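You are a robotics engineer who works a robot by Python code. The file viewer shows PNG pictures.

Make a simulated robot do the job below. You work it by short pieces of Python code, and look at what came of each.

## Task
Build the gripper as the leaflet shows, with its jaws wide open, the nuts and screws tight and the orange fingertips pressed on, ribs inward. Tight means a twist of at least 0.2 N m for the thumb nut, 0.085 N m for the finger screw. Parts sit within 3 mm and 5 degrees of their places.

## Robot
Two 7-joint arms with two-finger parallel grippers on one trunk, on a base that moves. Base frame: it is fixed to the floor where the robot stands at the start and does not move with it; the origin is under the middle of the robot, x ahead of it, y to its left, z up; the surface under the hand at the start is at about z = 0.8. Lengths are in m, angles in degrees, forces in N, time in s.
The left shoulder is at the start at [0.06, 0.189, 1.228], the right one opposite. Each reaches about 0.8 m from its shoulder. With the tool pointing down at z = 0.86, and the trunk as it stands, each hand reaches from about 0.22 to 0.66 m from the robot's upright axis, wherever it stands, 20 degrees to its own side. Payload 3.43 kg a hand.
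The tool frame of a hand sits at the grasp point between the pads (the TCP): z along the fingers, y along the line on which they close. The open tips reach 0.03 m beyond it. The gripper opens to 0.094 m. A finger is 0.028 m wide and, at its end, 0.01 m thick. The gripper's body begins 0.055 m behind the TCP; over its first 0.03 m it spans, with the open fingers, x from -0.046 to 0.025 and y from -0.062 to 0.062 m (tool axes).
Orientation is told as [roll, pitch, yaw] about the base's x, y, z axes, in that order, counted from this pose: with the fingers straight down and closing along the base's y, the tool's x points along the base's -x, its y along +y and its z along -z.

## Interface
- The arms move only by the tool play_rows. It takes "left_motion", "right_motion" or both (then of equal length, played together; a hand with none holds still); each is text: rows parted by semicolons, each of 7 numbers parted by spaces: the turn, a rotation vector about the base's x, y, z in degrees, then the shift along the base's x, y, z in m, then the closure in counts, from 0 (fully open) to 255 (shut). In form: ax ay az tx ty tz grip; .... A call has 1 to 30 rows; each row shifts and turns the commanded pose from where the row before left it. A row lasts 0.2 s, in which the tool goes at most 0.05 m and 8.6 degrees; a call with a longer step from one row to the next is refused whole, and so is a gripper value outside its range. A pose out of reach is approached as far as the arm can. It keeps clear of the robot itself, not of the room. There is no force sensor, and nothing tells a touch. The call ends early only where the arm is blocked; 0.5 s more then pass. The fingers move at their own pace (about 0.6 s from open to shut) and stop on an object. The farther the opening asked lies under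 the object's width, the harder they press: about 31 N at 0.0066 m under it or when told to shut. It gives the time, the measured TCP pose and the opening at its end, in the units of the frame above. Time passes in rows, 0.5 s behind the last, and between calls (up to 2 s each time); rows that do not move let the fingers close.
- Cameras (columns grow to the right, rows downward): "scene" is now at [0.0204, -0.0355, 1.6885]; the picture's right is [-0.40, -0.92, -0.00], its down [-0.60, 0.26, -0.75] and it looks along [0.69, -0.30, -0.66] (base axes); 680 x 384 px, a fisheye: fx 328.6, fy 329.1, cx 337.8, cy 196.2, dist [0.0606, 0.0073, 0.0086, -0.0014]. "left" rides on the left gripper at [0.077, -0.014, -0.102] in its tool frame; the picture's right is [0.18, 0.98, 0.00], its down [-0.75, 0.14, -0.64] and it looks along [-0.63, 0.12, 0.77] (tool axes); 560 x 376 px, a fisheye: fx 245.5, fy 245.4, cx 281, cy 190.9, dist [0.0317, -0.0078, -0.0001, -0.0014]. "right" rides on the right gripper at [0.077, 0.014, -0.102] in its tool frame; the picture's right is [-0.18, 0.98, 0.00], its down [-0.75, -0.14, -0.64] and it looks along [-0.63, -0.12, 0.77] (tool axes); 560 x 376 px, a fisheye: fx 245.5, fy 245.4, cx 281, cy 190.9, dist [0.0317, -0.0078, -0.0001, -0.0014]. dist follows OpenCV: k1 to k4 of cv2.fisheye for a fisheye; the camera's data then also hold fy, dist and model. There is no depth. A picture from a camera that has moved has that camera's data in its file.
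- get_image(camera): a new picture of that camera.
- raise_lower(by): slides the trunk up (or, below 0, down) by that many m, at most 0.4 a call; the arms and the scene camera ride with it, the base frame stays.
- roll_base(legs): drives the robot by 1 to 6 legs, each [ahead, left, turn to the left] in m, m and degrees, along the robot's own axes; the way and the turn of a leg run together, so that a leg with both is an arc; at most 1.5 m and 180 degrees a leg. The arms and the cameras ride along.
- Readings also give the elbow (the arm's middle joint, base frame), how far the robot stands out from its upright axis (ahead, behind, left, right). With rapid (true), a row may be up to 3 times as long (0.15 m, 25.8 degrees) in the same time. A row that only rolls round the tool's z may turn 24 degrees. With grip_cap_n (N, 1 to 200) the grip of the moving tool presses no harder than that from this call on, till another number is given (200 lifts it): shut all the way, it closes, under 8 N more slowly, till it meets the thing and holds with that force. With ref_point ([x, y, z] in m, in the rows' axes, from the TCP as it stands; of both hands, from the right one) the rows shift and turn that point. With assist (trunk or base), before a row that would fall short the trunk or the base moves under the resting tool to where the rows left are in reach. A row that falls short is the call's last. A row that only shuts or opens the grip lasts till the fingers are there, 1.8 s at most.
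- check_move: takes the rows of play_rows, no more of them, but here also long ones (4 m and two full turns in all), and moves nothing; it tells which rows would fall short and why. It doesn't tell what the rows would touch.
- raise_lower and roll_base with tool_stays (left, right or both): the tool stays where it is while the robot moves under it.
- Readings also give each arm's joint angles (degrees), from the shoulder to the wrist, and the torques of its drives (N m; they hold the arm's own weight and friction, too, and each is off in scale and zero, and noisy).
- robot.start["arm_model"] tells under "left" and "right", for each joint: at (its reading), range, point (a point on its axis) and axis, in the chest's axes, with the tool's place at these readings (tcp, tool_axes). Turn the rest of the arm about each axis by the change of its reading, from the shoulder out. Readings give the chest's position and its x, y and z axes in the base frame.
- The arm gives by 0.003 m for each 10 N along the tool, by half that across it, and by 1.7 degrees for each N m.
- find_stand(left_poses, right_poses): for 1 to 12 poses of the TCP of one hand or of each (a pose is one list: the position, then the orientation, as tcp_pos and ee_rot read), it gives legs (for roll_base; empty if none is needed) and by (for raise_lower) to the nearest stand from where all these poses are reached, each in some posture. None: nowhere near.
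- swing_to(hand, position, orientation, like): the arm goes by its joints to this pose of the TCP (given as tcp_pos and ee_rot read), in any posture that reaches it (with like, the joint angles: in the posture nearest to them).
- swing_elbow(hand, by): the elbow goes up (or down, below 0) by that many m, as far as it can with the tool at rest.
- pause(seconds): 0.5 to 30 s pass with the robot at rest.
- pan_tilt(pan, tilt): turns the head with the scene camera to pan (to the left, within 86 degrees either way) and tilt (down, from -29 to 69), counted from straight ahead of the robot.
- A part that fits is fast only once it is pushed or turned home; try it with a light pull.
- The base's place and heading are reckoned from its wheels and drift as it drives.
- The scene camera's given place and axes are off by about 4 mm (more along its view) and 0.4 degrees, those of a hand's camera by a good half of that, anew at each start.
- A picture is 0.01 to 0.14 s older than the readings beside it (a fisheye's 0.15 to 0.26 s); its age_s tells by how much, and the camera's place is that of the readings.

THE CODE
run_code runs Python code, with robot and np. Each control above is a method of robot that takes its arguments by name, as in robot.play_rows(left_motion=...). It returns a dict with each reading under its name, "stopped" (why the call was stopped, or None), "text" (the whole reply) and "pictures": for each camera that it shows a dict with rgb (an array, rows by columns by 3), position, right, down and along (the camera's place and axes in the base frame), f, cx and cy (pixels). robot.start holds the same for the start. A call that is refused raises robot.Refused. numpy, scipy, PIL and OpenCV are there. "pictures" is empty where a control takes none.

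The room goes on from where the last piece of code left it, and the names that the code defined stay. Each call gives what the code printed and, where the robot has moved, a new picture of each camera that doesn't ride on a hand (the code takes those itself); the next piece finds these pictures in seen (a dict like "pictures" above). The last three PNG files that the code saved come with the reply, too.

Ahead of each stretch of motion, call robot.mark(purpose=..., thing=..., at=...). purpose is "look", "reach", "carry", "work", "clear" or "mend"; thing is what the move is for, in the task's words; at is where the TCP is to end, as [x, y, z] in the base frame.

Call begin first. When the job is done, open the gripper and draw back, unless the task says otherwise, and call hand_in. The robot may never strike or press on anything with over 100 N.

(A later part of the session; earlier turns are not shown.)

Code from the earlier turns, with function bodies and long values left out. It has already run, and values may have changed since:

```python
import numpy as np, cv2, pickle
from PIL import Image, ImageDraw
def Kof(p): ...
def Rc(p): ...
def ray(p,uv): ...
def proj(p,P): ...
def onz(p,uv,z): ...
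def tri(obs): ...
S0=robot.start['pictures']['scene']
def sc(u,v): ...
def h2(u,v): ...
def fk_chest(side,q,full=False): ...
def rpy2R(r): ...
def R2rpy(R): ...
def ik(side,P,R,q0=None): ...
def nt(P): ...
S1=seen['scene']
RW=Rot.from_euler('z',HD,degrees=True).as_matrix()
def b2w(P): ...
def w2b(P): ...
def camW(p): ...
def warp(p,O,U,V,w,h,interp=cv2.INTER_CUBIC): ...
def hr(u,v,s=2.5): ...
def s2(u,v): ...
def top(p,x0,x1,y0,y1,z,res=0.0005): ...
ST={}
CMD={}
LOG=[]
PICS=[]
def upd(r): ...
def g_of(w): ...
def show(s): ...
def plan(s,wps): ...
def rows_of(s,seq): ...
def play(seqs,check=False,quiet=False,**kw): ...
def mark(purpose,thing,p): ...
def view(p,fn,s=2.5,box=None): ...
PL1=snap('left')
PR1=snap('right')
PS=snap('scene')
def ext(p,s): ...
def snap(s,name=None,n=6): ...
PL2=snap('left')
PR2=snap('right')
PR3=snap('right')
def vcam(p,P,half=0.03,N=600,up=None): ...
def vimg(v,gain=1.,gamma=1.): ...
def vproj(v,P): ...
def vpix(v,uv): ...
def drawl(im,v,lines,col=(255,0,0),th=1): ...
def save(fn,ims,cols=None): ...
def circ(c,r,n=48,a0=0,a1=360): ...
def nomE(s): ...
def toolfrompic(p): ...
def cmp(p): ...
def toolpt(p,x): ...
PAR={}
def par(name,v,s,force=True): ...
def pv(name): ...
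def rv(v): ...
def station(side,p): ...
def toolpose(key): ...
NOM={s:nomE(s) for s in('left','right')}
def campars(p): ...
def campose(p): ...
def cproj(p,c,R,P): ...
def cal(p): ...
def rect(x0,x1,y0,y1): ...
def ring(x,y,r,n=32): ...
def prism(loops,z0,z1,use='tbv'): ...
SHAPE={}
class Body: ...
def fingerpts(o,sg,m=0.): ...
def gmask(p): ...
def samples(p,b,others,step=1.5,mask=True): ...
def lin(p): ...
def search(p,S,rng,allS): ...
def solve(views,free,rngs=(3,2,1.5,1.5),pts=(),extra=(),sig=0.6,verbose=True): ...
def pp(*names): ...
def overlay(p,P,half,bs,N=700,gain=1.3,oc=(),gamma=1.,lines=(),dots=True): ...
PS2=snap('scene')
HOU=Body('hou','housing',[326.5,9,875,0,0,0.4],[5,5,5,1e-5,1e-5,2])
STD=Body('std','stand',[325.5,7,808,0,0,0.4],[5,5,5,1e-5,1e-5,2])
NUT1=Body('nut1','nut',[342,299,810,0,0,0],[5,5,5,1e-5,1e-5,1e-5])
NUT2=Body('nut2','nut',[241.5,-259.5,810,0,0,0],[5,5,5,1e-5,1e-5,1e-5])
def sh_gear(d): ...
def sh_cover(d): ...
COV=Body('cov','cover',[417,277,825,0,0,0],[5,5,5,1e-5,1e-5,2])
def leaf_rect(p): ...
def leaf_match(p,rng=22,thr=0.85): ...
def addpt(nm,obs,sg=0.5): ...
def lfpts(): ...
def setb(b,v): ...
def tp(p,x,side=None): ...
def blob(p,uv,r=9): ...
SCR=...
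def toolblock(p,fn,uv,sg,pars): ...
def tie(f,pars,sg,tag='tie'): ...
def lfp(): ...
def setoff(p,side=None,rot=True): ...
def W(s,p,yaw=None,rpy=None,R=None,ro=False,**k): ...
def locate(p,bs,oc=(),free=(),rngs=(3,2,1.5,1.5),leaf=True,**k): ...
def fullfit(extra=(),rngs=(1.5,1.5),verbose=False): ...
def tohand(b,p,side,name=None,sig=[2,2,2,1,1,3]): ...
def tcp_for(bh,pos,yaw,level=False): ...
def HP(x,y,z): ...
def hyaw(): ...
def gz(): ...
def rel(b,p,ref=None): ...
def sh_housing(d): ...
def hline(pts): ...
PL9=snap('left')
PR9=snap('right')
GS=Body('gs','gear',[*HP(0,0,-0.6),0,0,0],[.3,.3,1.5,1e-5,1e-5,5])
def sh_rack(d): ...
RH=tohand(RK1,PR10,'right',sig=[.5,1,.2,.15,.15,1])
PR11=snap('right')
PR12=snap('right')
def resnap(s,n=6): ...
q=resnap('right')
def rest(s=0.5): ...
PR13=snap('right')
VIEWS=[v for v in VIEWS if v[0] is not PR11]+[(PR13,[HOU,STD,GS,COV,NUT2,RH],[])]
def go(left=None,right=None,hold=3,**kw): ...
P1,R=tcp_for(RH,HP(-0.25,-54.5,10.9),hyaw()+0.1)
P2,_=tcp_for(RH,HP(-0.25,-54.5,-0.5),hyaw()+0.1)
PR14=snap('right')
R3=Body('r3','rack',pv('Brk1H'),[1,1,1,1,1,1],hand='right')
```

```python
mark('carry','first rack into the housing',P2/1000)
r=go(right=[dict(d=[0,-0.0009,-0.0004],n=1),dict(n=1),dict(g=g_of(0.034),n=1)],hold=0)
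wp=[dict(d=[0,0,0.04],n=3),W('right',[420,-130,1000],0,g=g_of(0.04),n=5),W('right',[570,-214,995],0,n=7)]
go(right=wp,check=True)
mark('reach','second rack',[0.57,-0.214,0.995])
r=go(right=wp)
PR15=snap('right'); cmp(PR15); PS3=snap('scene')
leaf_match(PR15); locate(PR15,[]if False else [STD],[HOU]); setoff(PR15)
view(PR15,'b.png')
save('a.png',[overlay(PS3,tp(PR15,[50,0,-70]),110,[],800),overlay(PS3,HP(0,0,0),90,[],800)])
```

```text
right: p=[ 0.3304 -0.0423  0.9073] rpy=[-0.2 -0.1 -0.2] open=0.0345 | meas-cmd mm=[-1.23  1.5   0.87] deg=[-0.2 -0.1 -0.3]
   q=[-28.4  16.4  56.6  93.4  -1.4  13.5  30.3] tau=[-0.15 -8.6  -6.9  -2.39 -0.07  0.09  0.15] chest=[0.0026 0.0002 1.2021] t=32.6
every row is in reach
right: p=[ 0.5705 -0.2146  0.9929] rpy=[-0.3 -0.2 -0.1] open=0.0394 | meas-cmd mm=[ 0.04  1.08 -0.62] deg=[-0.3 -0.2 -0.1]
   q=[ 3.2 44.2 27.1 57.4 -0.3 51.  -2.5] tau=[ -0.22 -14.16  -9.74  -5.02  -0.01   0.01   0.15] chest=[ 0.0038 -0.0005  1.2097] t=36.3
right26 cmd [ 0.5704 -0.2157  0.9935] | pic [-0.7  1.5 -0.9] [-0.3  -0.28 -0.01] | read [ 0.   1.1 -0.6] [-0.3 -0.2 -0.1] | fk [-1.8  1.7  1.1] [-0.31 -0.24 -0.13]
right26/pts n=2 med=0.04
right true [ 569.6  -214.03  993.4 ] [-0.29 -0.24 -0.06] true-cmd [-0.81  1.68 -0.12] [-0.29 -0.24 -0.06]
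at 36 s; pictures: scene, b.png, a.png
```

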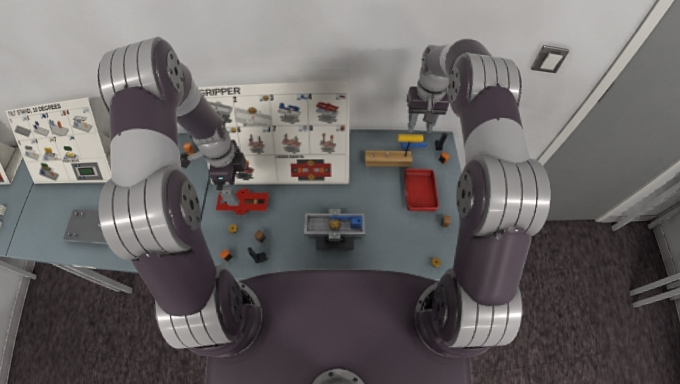

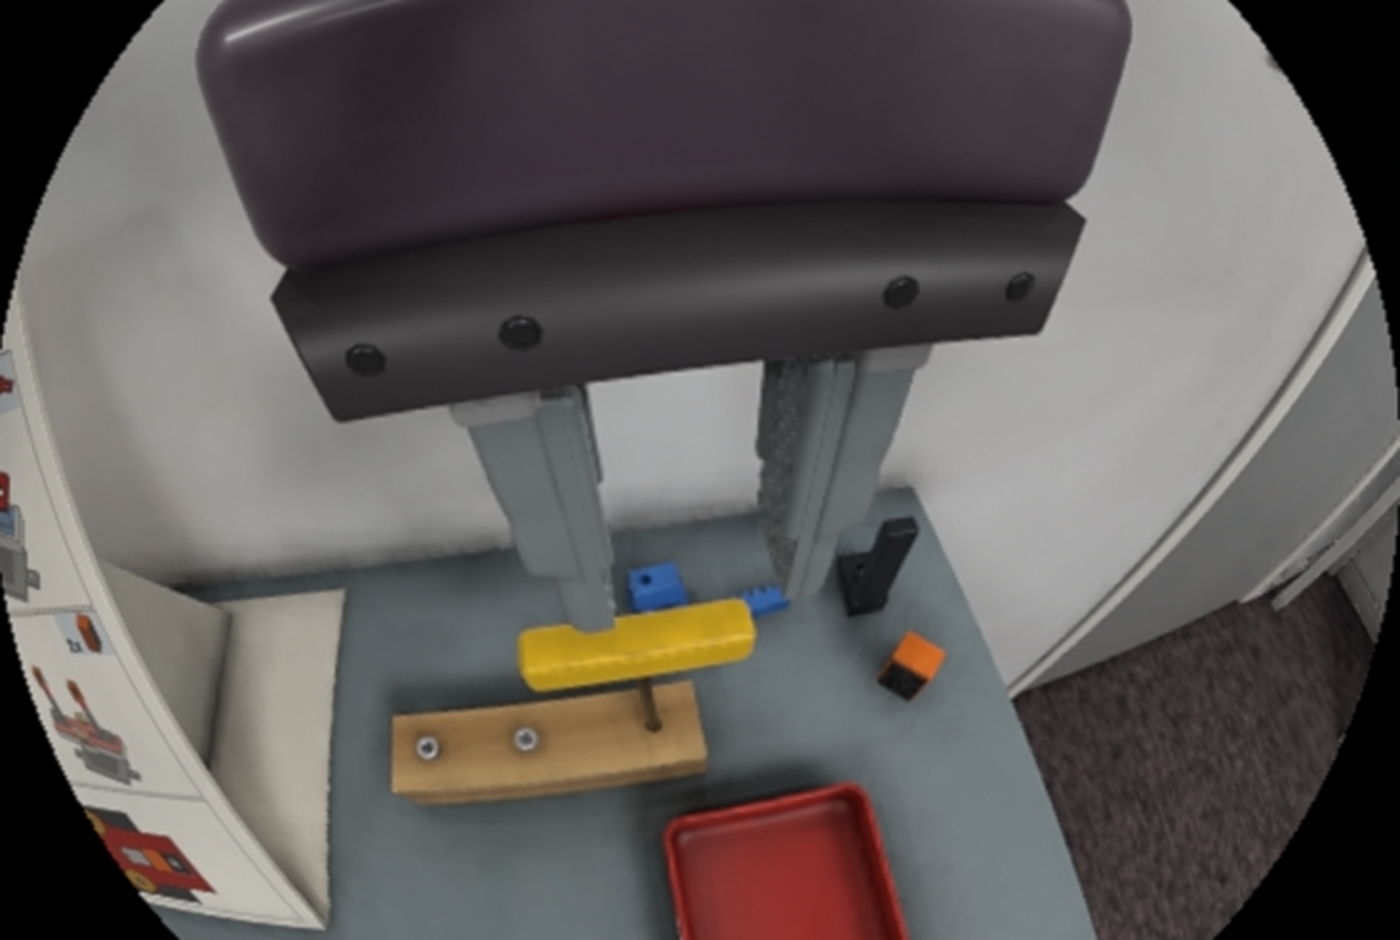

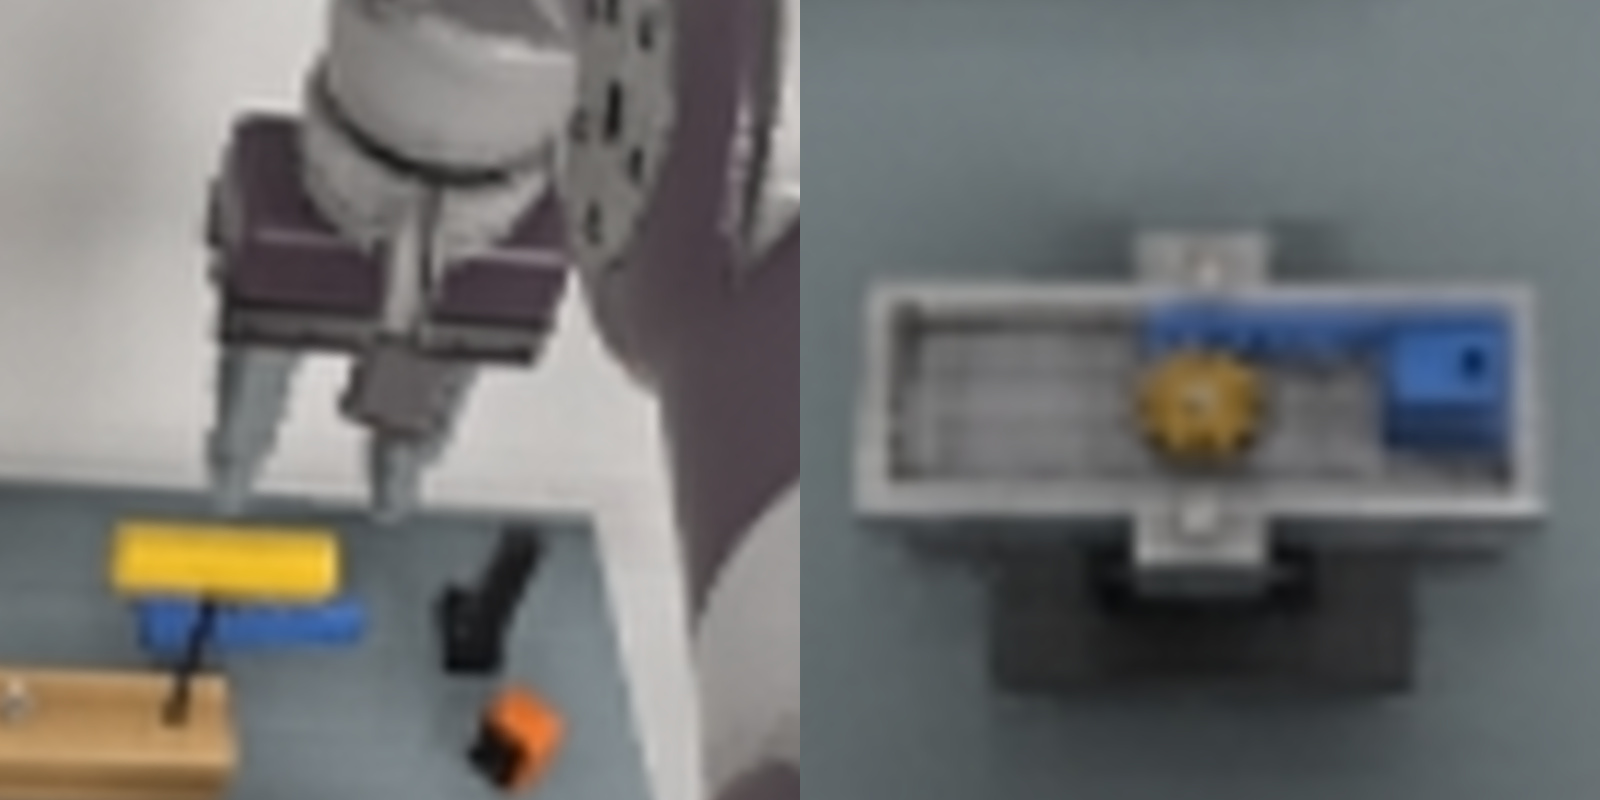

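```python
c15=cal(PR15); leaf_match(PS3); solve([(PS3,[HOU,COV,NUT1,NUT2],[STD])],[campars(PS3)[1]],rngs=(2,1.5))
def T3(obs): 
    X,e=tri([(cal(p),uv) for p,uv in obs]); return np.round(X*1000,1),e
print('s1',T3([(PR15,hr(428,747)),(PL1,hr(1185,685)),(PL2,hr(1215,694)),(PR1,hr(223,434))]))
print('s2',T3([(PR15,hr(526,738)),(PL1,hr(1229,686)),(PL2,hr(1256,694)),(PR1,hr(258,426))]))
print('keyfoot',T3([(PR15,hr(654,726)),(PL1,hr(1273,687)),(PL2,hr(1297,694))]))
print('rk2 hole',T3([(PR15,hr(646,579)),(PL1,hr(1254,605))]))
for n,uv in dict(bTL=(393,716),bTR=(692,683),bBR=(706,768),bBL=(392,791)).items(): print(n,onz(c15,hr(*uv),0.834)*1000)
for z in(.91,.92,.93): print(z,[np.round(onz(c15,hr(*uv),z)*1000,1) for uv in[(519,632),(745,599)]])
print('table corner',onz(c15,hr(912,487),.7985)*1000,onz(c15,hr(500,548),.7985)*1000)
save('a.png',[overlay(PR15,[572,-203,910],55,[],750),overlay(PL1,[572,-203,900],70,[],750),overlay(PR15,[625,-315,825],50,[],750,gain=2,gamma=.8),overlay(PR15,[570,-150,835],75,[],750)],2)
```

```text
scene27/hou n=267 med=0.25 | scene27/cov n=195 med=0.25 | scene27/nut1 n=50 med=0.20 | scene27/nut2 n=50 med=0.17
s1 (array([570. , -98.5, 836.1]), [array([-1.1, -0.4]), array([0.2, 0.2]), array([0. , 0.1]), array([0.4, 0. ])])
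s2 (array([ 569.5, -143.3,  836.8]), [array([-0.8, -0.8]), array([0.2, 0.3]), array([-0. ,  0.4]), array([ 0.2, -0.2])])
keyfoot (array([ 568.9, -197.7,  834.2]), [array([-0. ,  0.1]), array([ 0.1, -0.1]), array([-0.1,  0. ])])
rk2 hole (array([ 644.8, -205.3,  829.1]), [array([-0. , -0.2]), array([-0. ,  0.1])])
bTL [587.2064 -78.7252 834.    ]
bTR [ 585.6458 -217.3096  834.    ]
bBR [ 546.6092 -215.8516  834.    ]
bBL [551.6988 -78.7225 834.    ]
0.91 [array([ 585.2, -158.7,  910. ]), array([ 584.6, -235.6,  910. ])]
0.92 [array([ 580.2, -161. ,  920. ]), array([ 579.6, -233.7,  920. ])]
0.93 [array([ 575.1, -163.3,  930. ]), array([ 574.6, -231.8,  930. ])]
table corner [ 694.8126 -380.4896  798.5   ] [ 697.3011 -123.5545  798.5   ]
at 36 s; pictures: a.png
```

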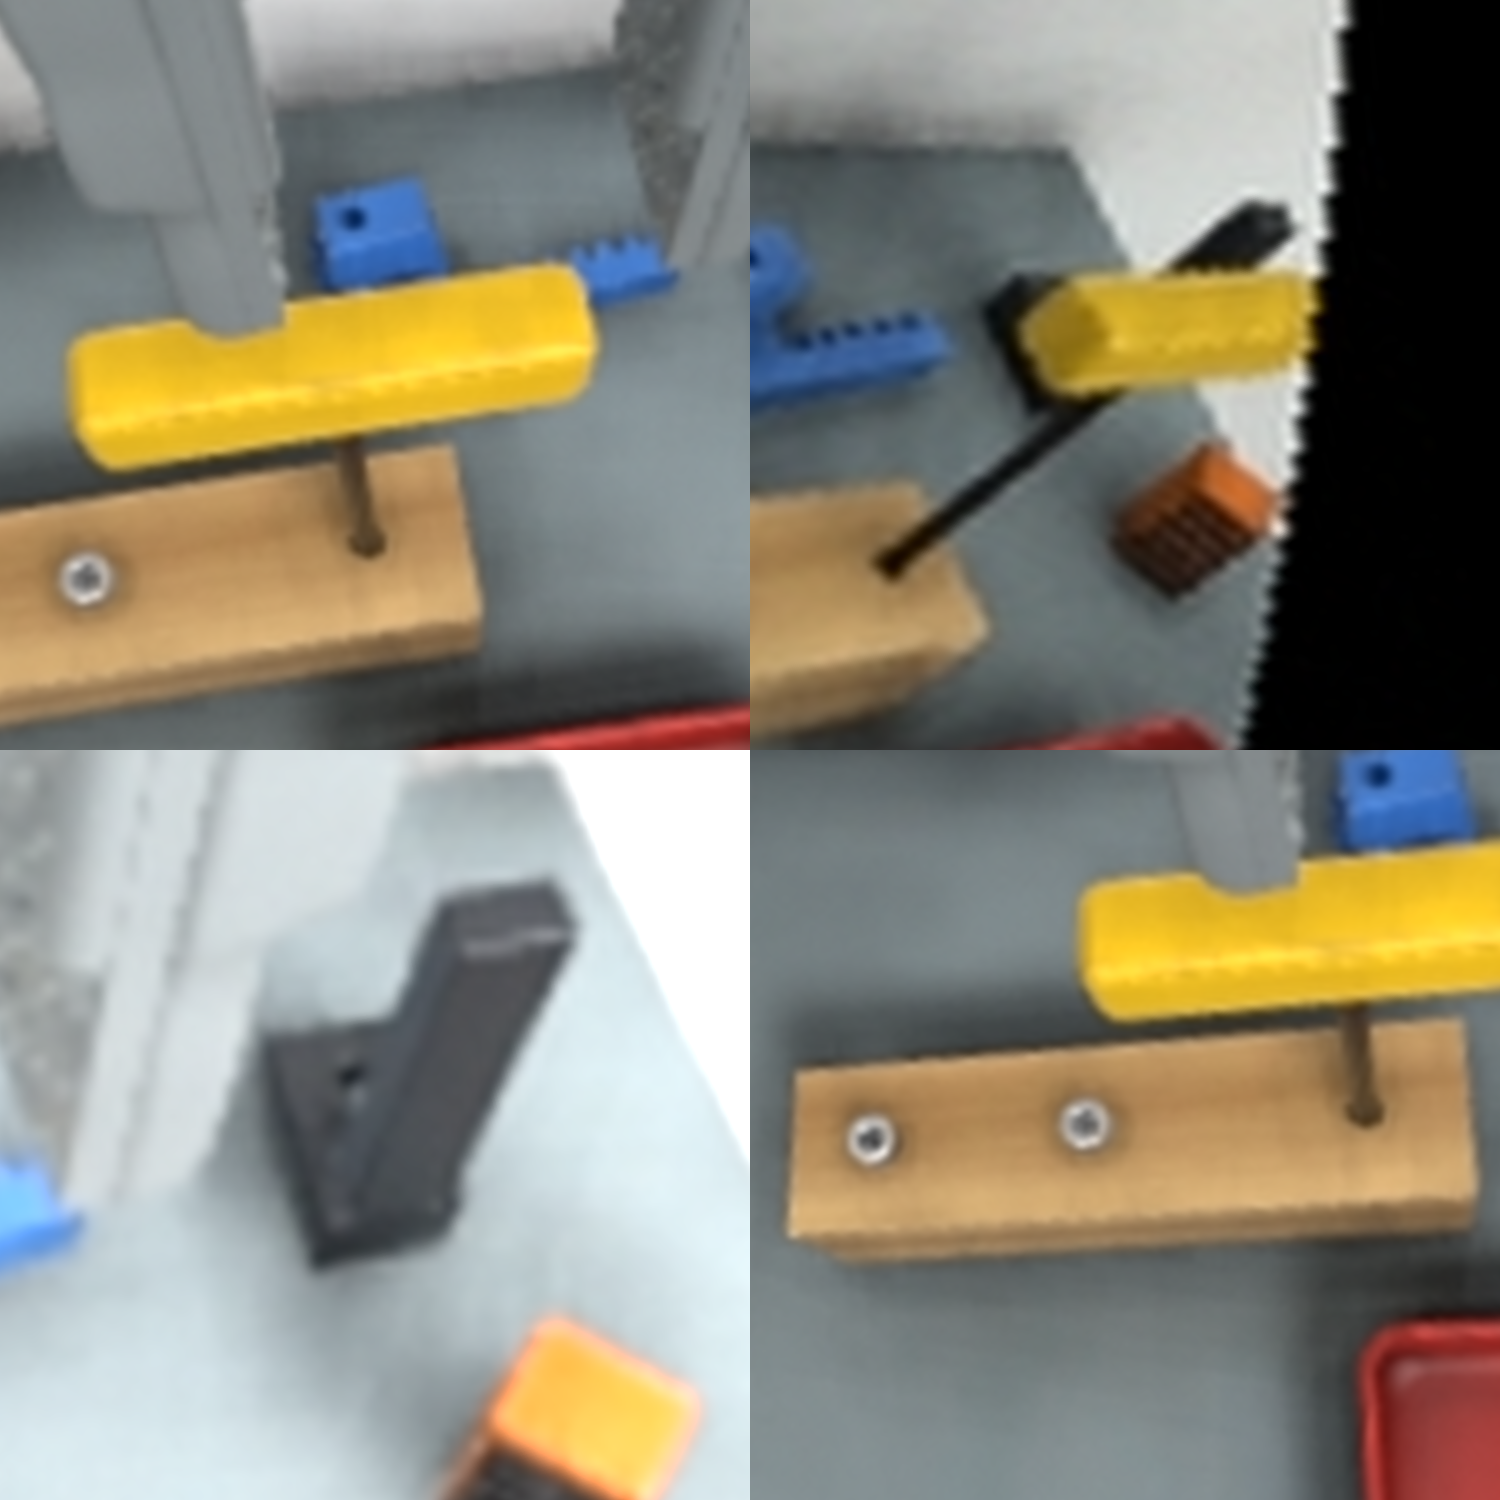

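```python
SHAPE['block']=lambda d:[prism(rect(-d[0],d[0],-d[1],d[1]),-d[2],0,'tv')]
par('Dblock',[18,70,34],[2,2,1e-5]); BLK=Body('blk','block',[568.7,-148,833,0,0,0],[3,3,3,1e-5,1e-5,1])
SHAPE['key']=lambda d:[prism(rect(-d[0],d[0],-d[1],d[1]),-d[2],0,'tbv'),prism(ring(0,0,d[3],12),-d[4],-d[2],'v')]
par('Dkey',[9,37,18,2.1,88],[2,3,3,.5,1e-5]); KEY=Body('key','key',[569,-197.7,922,0,0,0],[3,3,5,.5,.5,2])
SHAPE['screw']=lambda d:[prism([ring(0,0,d[0],16),ring(0,0,d[1],12)[::-1]],-d[2],0,'t')]
par('Dscrew',[4.2,2.1,5],[1,.5,1e-5]); SC1=Body('sc1','screw',[569.5,-98.3,836.5,0,0,0],[2,2,3,1e-5,1e-5,1e-5]); SC2=Body('sc2','screw',[569.3,-143.2,836.5,0,0,0],[2,2,3,1e-5,1e-5,1e-5])
RK2=Body('rk2','rack',[645,-210.3,809.5,0,0,182],[3,3,.5,1e-5,1e-5,5])
VV=[(PR15,[BLK,KEY,SC1,SC2,RK2],[]),(PL1,[BLK,KEY,SC1,SC2,RK2],[]),(PL2,[BLK,SC1,SC2,RK2],[KEY]),(PS3,[BLK,KEY],[])]
fr=['Dblock','Bblk','Dkey','Bkey','Dscrew','Bsc1','Bsc2','Brk2']
solve(VV,fr,rngs=(3,3,2,2,1.5,1.5)); pp(*fr)
save('a.png',[overlay(PR15,[572,-180,880],85,[KEY,BLK,RK2,SC1,SC2],750),overlay(PL1,[590,-190,860],95,[KEY,BLK,RK2,SC1,SC2],750),overlay(PS3,[572,-180,880],95,[KEY,BLK,RK2],750),overlay(PL9,[200,100,900],200,[],750,gain=2)],2)
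```

```text
right26/blk n=212 med=0.12 | right26/key n=201 med=0.13 | right26/sc1 n=28 med=0.43 | right26/sc2 n=28 med=0.32 | right26/rk2 n=122 med=0.27 | left0/blk n=109 med=0.17 | left0/key n=68 med=0.16 | left0/sc1 n=28 med=0.34 | left0/sc2 n=28 med=0.34 | left0/rk2 n=133 med=0.17 | left7/blk n=110 med=0.16 | left7/sc1 n=28 med=0.43 | left7/sc2 n=28 med=0.25 | left7/rk2 n=126 med=0.20 | scene27/blk n=86 med=0.37 | scene27/key n=84 med=0.55
Dblock [18.11 69.88 34.  ] +- [0.06 0.11 0.  ]
Bblk [ 570.01 -147.41  831.76    0.      0.     -0.01] +- [0.09 0.1  0.22 0.   0.   0.07]
Dkey [10.34 35.95 10.26  2.3  88.  ] +- [0.08 0.15 0.33 0.12 0.  ]
Bkey [ 568.98 -197.32  922.72   -0.     -0.58   -0.02] +- [0.23 0.13 0.51 0.18 0.28 0.16]
Dscrew [3.95 2.11 5.  ] +- [0.29 0.33 0.  ]
Bsc1 [569.42 -97.76 836.7    0.     0.     0.  ] +- [0.56 0.5  0.8  0.   0.   0.  ]
Bsc2 [ 569.26 -142.86  836.87    0.      0.      0.  ] +- [0.52 0.46 0.86 0.   0.   0.  ]
Brk2 [ 645.51 -209.43  809.73    0.      0.    185.52] +- [0.2  0.17 0.26 0.   0.   0.29]
at 36 s; pictures: a.png
```

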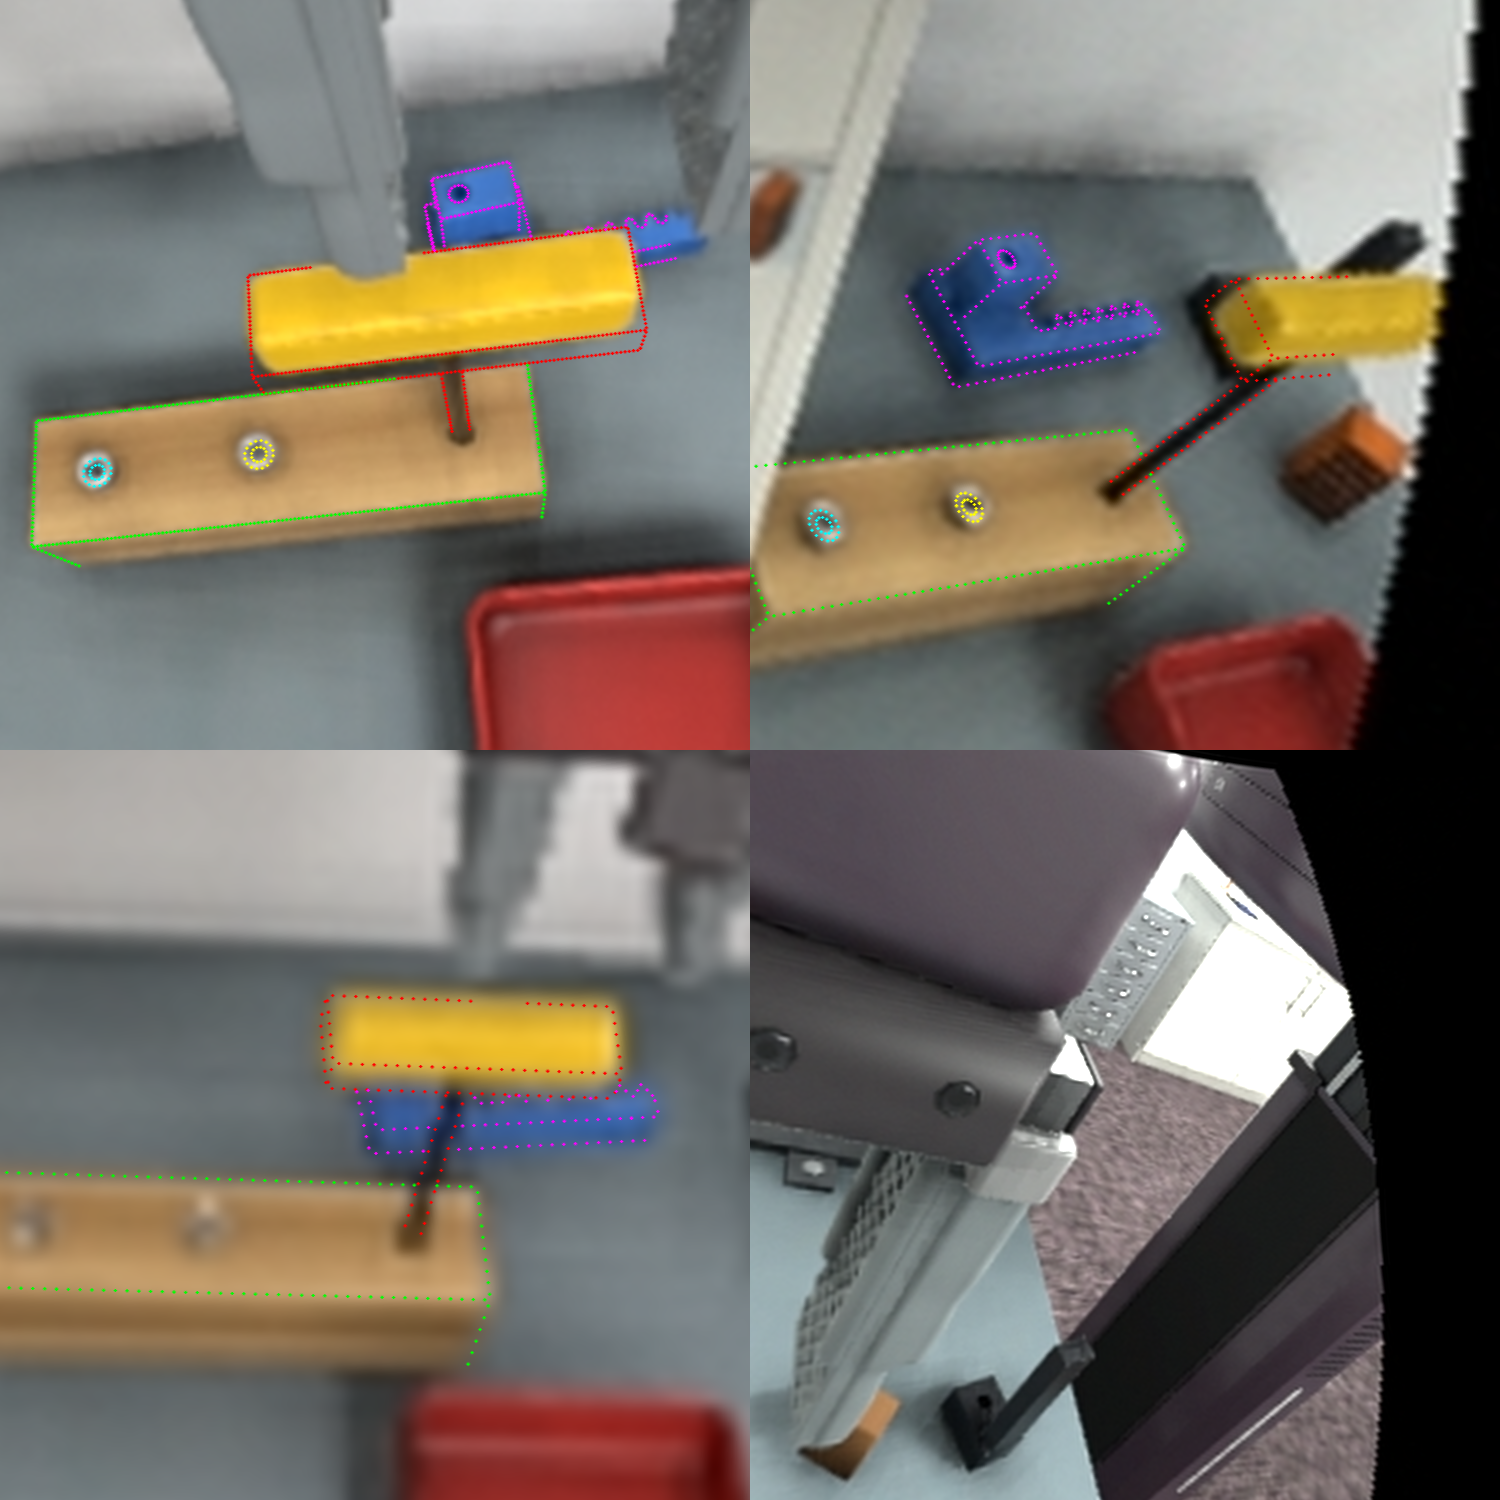

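```python
par('Dkey',[7.7,36,17,2.1,96],[1,2,2,.5,1e-5]); KEY=Body('key','key',[569.5,-197.4,930,0,0,0],[2,2,3,.5,.5,2])
solve([(PR15,[KEY],[BLK]),(PL1,[KEY],[BLK]),(PS3,[KEY],[BLK])],['Dkey','Bkey'],rngs=(2,2,1.5,1.5)); pp('Dkey','Bkey')
def cambox(p,side,w=13,d0=0,d1=-20):
    a,T=toolpose(station(side,p)); t,M=NOM[side]; c=a+T@(t*1000); A=T@M
    B=lambda x,y,z:c+A@np.array([x,y,z])
    return [np.array([B(-w,-w,z),B(w,-w,z),B(w,w,z),B(-w,w,z),B(-w,-w,z)]) for z in(d0,d1)]+[c]
S0w=camW(S0);S1w=camW(S1)
ims=[overlay(PR15,[572,-197,915],50,[KEY],520),overlay(PL1,[572,-197,905],60,[KEY],520),overlay(PS3,tp(PS3,[77,14,-102],'right'),50,[],520,lines=cambox(PS3,'right')),
 overlay(PS3,tp(PS3,[77,-14,-102],'left'),50,[],520,lines=cambox(PS3,'left')),overlay(PS,tp(PS,[77,-14,-102],'left'),50,[],520,lines=cambox(PS,'left')),overlay(PS2,tp(PS2,[77,14,-102],'right'),50,[],520,lines=cambox(PS2,'right'))]
save('a.png',ims,3)
print('switch',tri([(S0w,(600,219)),(cal(PS2),(549,62))]))
print('wall/floor',onz(cal(PR2),hr(660,648),0)*1000,onz(cal(PR2),hr(860,618),0)*1000, 'door frame',T3([(PR2,hr(880,617)),(PR1,hr(818,612))]))
for dx in (0,0.01,0.02,0.03):
  for cz in (1.21,1.16,1.11):
    q,e=ik('right',np.array([0.641-dx-0.0028,-0.2094,0.848-cz]),rpy2R([0,0,5.5]),[0,75,0,45,0,53,0]); print(dx,cz,np.round(q),round(e,1))
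def pose_b(P,rpy): return [float(x) for x in w2b(np.array(P)/1000)]+[float(x) for x in R2rpy(RW@rpy2R(rpy))]
print(robot.find_stand(right_poses=[pose_b([641,-209.4,848],[0,0,5.5]),pose_b([641,-209.4,980],[0,0,5.5])])['text'])
```

```text
right26/key n=228 med=0.16 | left0/key n=77 med=0.12 | scene27/key n=67 med=0.31
Dkey [ 6.97 34.89 15.9   2.33 96.  ] +- [0.06 0.12 0.28 0.11 0.  ]
Bkey [ 569.72 -197.36  927.93    0.01   -0.01   -0.04] +- [0.19 0.12 0.4  0.16 0.24 0.14]
switch (array([ 0.7431, -0.6196,  1.1129]), [array([-0.2,  0.3]), array([ 0.1, -0.4])])
wall/floor [ 688.1732 -383.1054    0.    ] [ 691.6974 -806.9499    0.    ] door frame (array([ 656.5, -823.8,   68.6]), [array([ 0. , -0.1]), array([0. , 0.1])])
0 1.21 [  2.  97. -12.  38.   0.  55.  -8.] 10.6
0 1.16 [  2.  88. -12.  47.   0.  55.  -8.] 9.2
0 1.11 [  2.  80. -12.  54.   0.  55.  -8.] 11.8
0.01 1.21 [  2.  96. -12.  40.   0.  55.  -8.] 5.0
0.01 1.16 [  2.  87. -12.  49.   0.  55.  -8.] 4.1
0.01 1.11 [  2.  79. -12.  56.   0.  55.  -8.] 7.0
0.02 1.21 [ 2. 91. -4. 37.  0. 55. -8.] 0.0
0.02 1.16 [ 2. 80. -0. 45.  0. 55. -8.] 0.0
0.02 1.11 [  2.  78. -12.  59.   0.  55.  -8.] 2.4
0.03 1.21 [ 2. 85.  2. 42.  0. 51. -8.] 0.0
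0.03 1.16 [ 2. 76.  3. 49.  0. 52. -8.] 0.0
0.03 1.11 [ 2. 69.  3. 53.  0. 54. -8.] 0.0
legs: [[0.15, 0.0, 0.0]]
by: 0.0
at 36 s; pictures: scene, a.png
```

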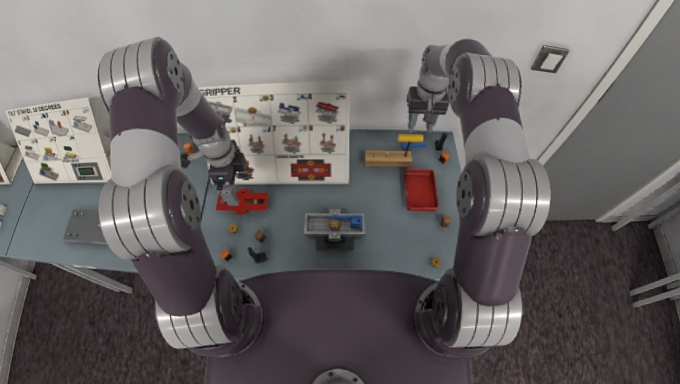

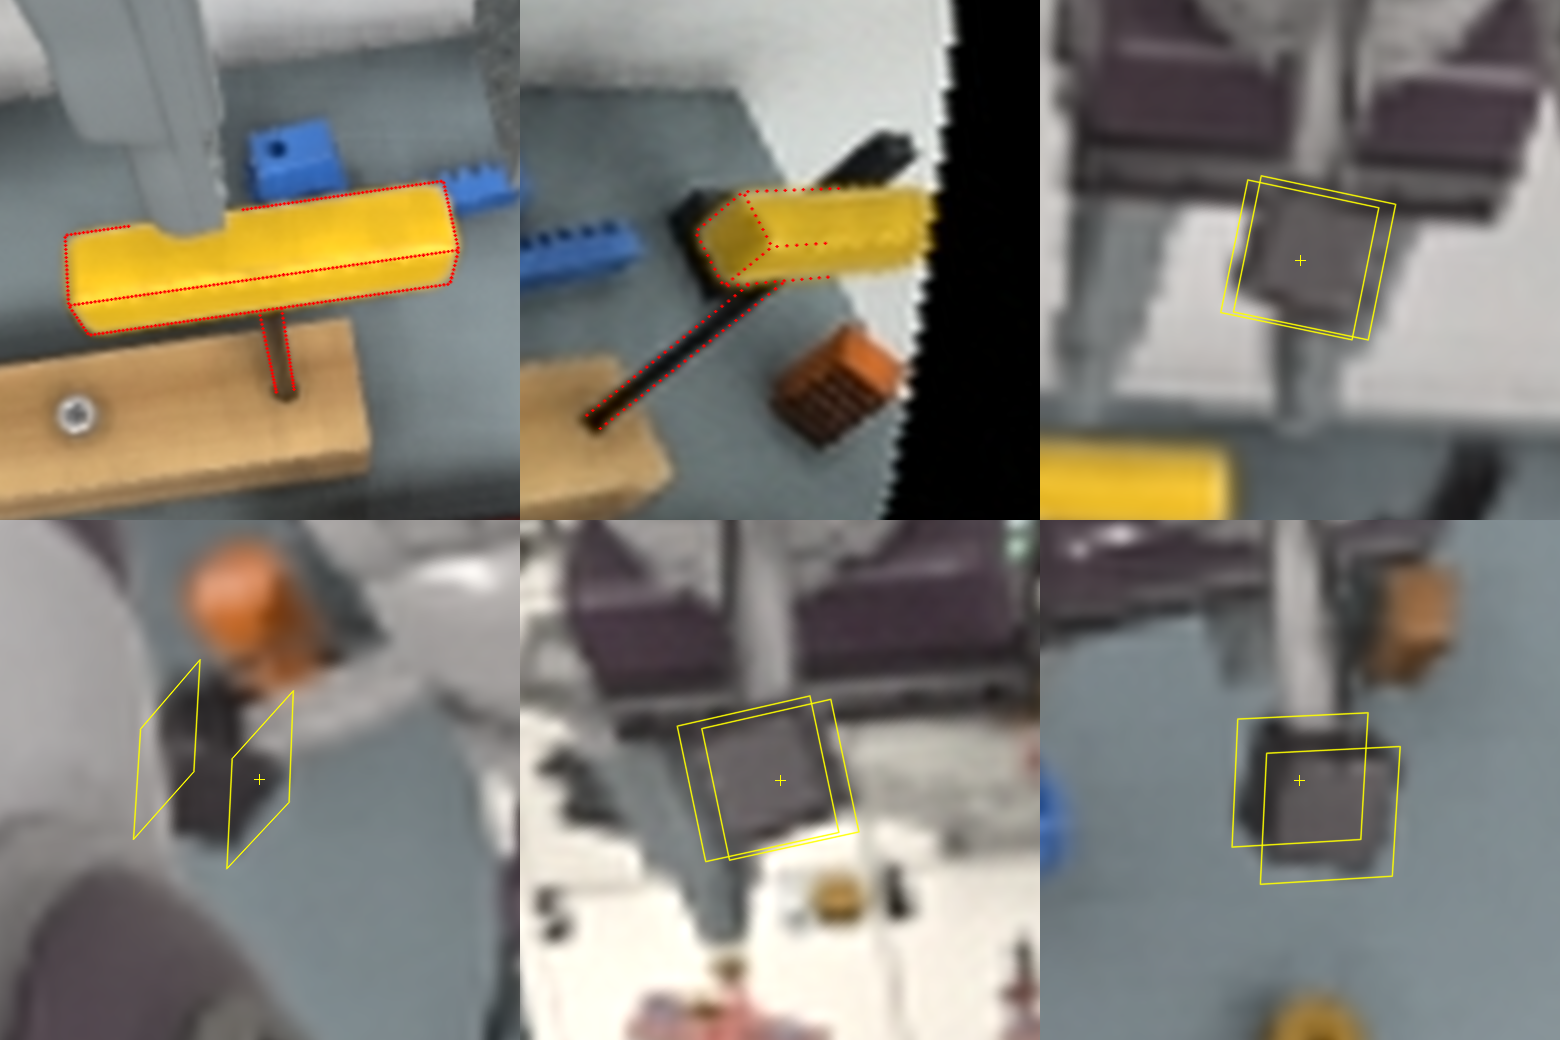

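```python
c9=cal(PL9)
for uv in [(1290,352),(1180,520),(1120,600),(1345,315),(1395,420),(1135,680),(1135,750),(1390,570)]:
    d=ray(c9,hr(*uv))[0]; o=c9['position']*1000
    print(uv,[np.round(o+d*(y-o[1])/d[1]) for y in(80,0,-80)])
print('table front',onz(c9,hr(1110,600),.7985)*1000)
for nm,s,P,yaw,q0 in [('nut2','right',[245,-259,832],0,[20,10,80,90,0,0,0]),('fing1','left',[250,212,875],0,[10,10,80,100,0,0,0]),('tip1','left',[262,305,840],0,[30,10,80,90,0,0,0]),('nutN','right',[300,12,912],0,[-35,10,60,90,0,0,0]),('key','right',[330,72,1030],0,[-35,10,30,100,0,20,0]),('key','right',[330,-48,1030],0,[-35,10,30,100,0,20,0])]:
    q,e=ik(s,np.array([P[0]-33,P[1],P[2]-1205])/1000,rpy2R([0,0,yaw]),q0); print(nm,np.round(q),round(e,1))
```

```text
(1290, 352) [array([ 97.,  80., 915.]), array([  7.,   0., 871.]), array([-84., -80., 827.])]
(1180, 520) [array([ 80.,  80., 753.]), array([-16.,   0., 659.]), array([-112.,  -80.,  566.])]
(1120, 600) [array([ 62.,  80., 633.]), array([-39.,   0., 502.]), array([-141.,  -80.,  372.])]
(1345, 315) [array([ 72.,  80., 951.]), array([-26.,   0., 918.]), array([-124.,  -80.,  885.])]
(1395, 420) [array([-50.,  80., 895.]), array([-186.,    0.,  845.]), array([-322.,  -80.,  794.])]
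(1135, 680) [array([-78.,  80., 456.]), array([-222.,    0.,  272.]), array([-366.,  -80.,   89.])]
(1135, 750) [array([-291.,   80.,  160.]), array([-500.,    0., -113.]), array([-709.,  -80., -387.])]
(1390, 570) [array([-263.,   80.,  727.]), array([-464.,    0.,  626.]), array([-664.,  -80.,  524.])]
table front [198.2266 182.5771 798.5   ]
nut2 [ 25.  10.  87.  93.  -0. -10. -25.] 0.0
fing1 [  8.   2.  80. 107.   0.  -9.  -8.] 0.0
tip1 [ 34.   5.  90.  85. -17.   0. -17.] 0.0
nutN [-44.  13.  60.  95.   0.  12.  43.] 0.0
key [-47.  15.  31. 102.   0.  32.  47.] 0.0
key [-30.   3.  35. 117.   0.  24.  30.] 0.0
at 36 s; pictures: none, as the robot has not moved
```

```python
mark('reach','second rack',[0.641,-0.2094,0.885])
before={s:ST[s]['p'].copy() for s in('left','right')}
r=robot.roll_base(legs=[[0.03,0,0]]); upd(r); print(r['stopped'],r['robot x, y, heading'])
dsh=np.mean([ST[s]['p']-before[s] for s in before],0); print([ST[s]['p']-before[s] for s in before])
for s in before: CMD[s]['p']=CMD[s]['p']+np.array([dsh[0],dsh[1],0])
rk=pv('Brk2').copy()
wp=[W('right',[638,-210,965],4,n=3),W('right',[641,rk[1]-0.4,885],5.5,g=g_of(0.04),n=4)]
c=go(right=wp,check=True)
if 'every row' in c['text']:
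    r=go(right=wp)
    PR16=snap('right'); cmp(PR16); k=station('right',PR16); PAR[k]['s'][:]=[2,2,1,.07,.07,.3]
    locate(PR16,[BLK,KEY,RK2,SC1,SC2]); setoff(PR16)
    view(PR16,'b.png'); save('a.png',[overlay(PR16,rk[:3]+[0,-25,0],55,[RK2],900)])
```

```text
None [0.2571, -0.0219, -50.8]
[array([ 0.0312, -0.001 ,  0.0007]), array([0.029 , 0.0016, 0.0006])]
every row is in reach
right: p=[ 0.6393 -0.21    0.8858] rpy=[-0.3 -0.4  5.3] open=0.0394 | meas-cmd mm=[-2.52  1.48  0.68] deg=[-0.26 -0.43 -0.2 ]
   q=[ 2.4 72.2 17.3 38.4 -0.3 51.6 -7.2] tau=[  0.34 -16.28  -9.7   -5.02   0.     0.15   0.06] chest=[0.0322 0.0007 1.216 ] t=40.6
first frames differ
right28 cmd [ 0.6418 -0.2115  0.8851] | pic [-1.9  3.1  1.3] [-0.3  -0.22 -0.16] | read [-2.5  1.5  0.7] [-0.26 -0.43 -0.2 ] | fk [-4.1  4.1  2.3] [-0.31 -0.43 -0.15]
right28/blk n=108 med=0.41 | right28/key n=600 med=0.64 | right28/rk2 n=356 med=0.20 | right28/sc1 n=23 med=0.52
right true [ 639.4  -209.44  886.22] [-0.35 -0.38  5.35] true-cmd [-2.41  2.07  1.11] [-0.31 -0.42 -0.15]
at 41 s; pictures: scene, b.png, a.png
```

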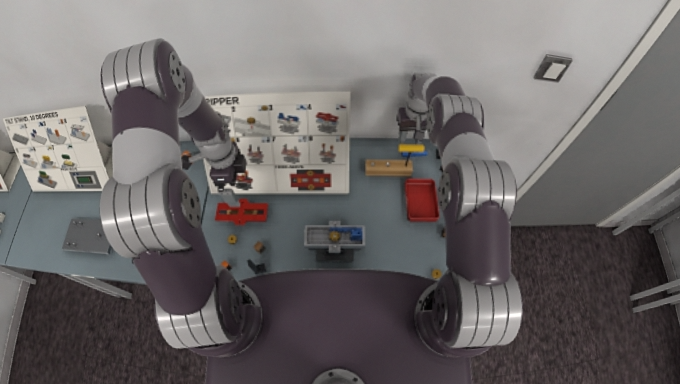

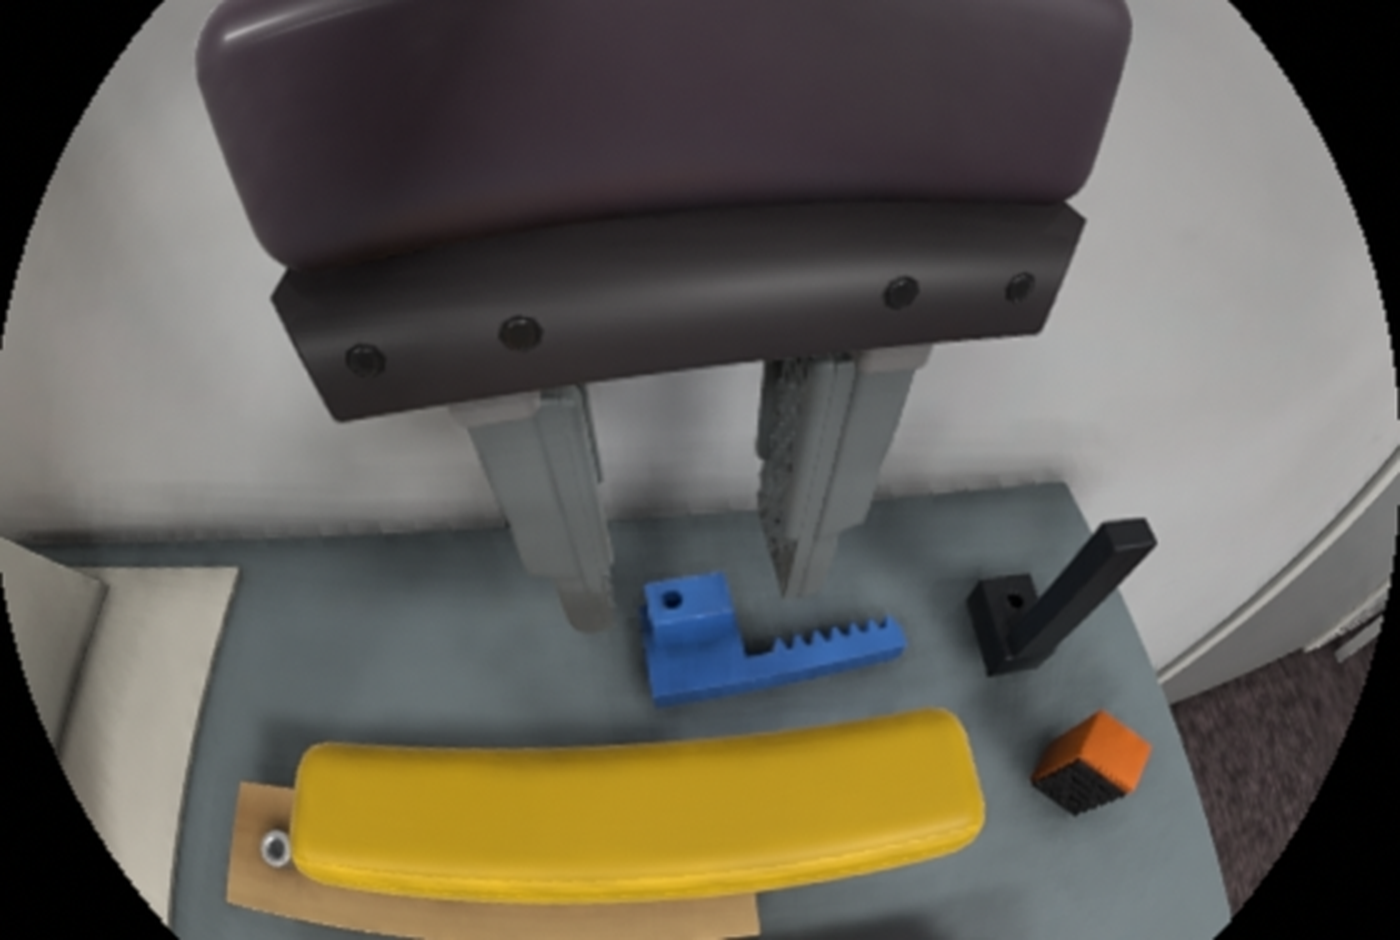

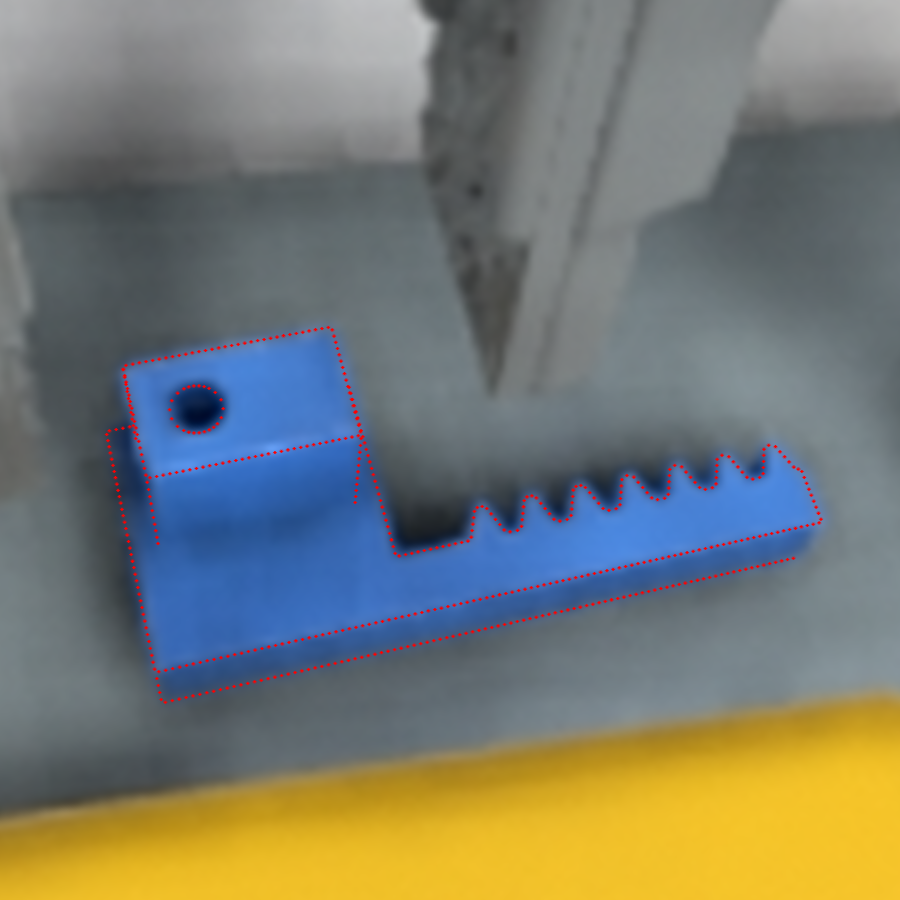

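```python
def bodyshift(a,b):
    out=[]
    for uv in SCR[b['cam']]:
        u,v=np.round(uv).astype(int); A=a['f32'].mean(2)[v-9:v+10,u-9:u+10]; Bm=b['f32'].mean(2)[v-13:v+14,u-13:u+14]
        hp=lambda x:(x-cv2.GaussianBlur(x,(0,0),4)).astype(np.float32)
        c=cv2.matchTemplate(hp(Bm),hp(A),cv2.TM_CCOEFF_NORMED); j,i=np.unravel_index(c[1:-1,1:-1].argmax(),(7,7)); j+=1;i+=1
        out.append([i-4+.5*(c[j,i-1]-c[j,i+1])/(c[j,i-1]-2*c[j,i]+c[j,i+1]),j-4+.5*(c[j-1,i]-c[j+1,i])/(c[j-1,i]-2*c[j,i]+c[j+1,i])])
    return np.round(out,2).tolist()
for p in (PR9,PR13,PR15,PR16): print(p['name'],bodyshift(PR3,p))
fr_=[robot.get_image(camera='right')['pictures']['right'] for i in range(6)]
for f in fr_: print(f['age_s'],bodyshift(PR3,dict(f32=f['rgb'].astype(np.float32),cam='right')), f['rgb'].mean())
d=np.abs(fr_[0]['rgb'].astype(float)-PR16['f32']); Image.fromarray(np.clip(d*6,0,255).astype(np.uint8)).rotate(180).resize((1120,752)).save('a.png')
```

```text
right19 [[0.07, 0.05], [0.0, 0.02], [0.06, 0.07], [0.03, 0.04]]
right24 [[-0.16, -0.04], [-0.11, 0.07], [-0.03, 0.29], [0.01, 0.17]]
right26 [[-0.14, -0.22], [-0.09, -0.03], [-0.01, -0.0], [-0.04, -0.03]]
right28 [[-0.12, -0.2], [-0.06, -0.03], [0.0, -0.01], [0.02, -0.02]]
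0.171 [[-0.12, -0.2], [-0.06, -0.03], [0.01, -0.0], [0.02, 0.01]] 96.4554410460993
0.171 [[-0.12, -0.2], [-0.06, -0.03], [0.01, -0.01], [0.01, -0.02]] 90.89806864235055
0.171 [[-0.12, -0.21], [-0.05, -0.02], [0.0, -0.02], [0.02, -0.02]] 91.84082130192502
0.171 [[-0.12, -0.19], [-0.05, -0.04], [0.01, -0.02], [0.02, -0.01]] 87.42642477203647
0.171 [[-0.13, -0.22], [-0.04, -0.04], [0.0, -0.02], [0.02, -0.02]] 96.83804457953394
0.171 [[-0.13, -0.2], [-0.05, -0.03], [-0.0, -0.01], [0.01, -0.01]] 97.54643965298885
at 41 s; pictures: a.png
```

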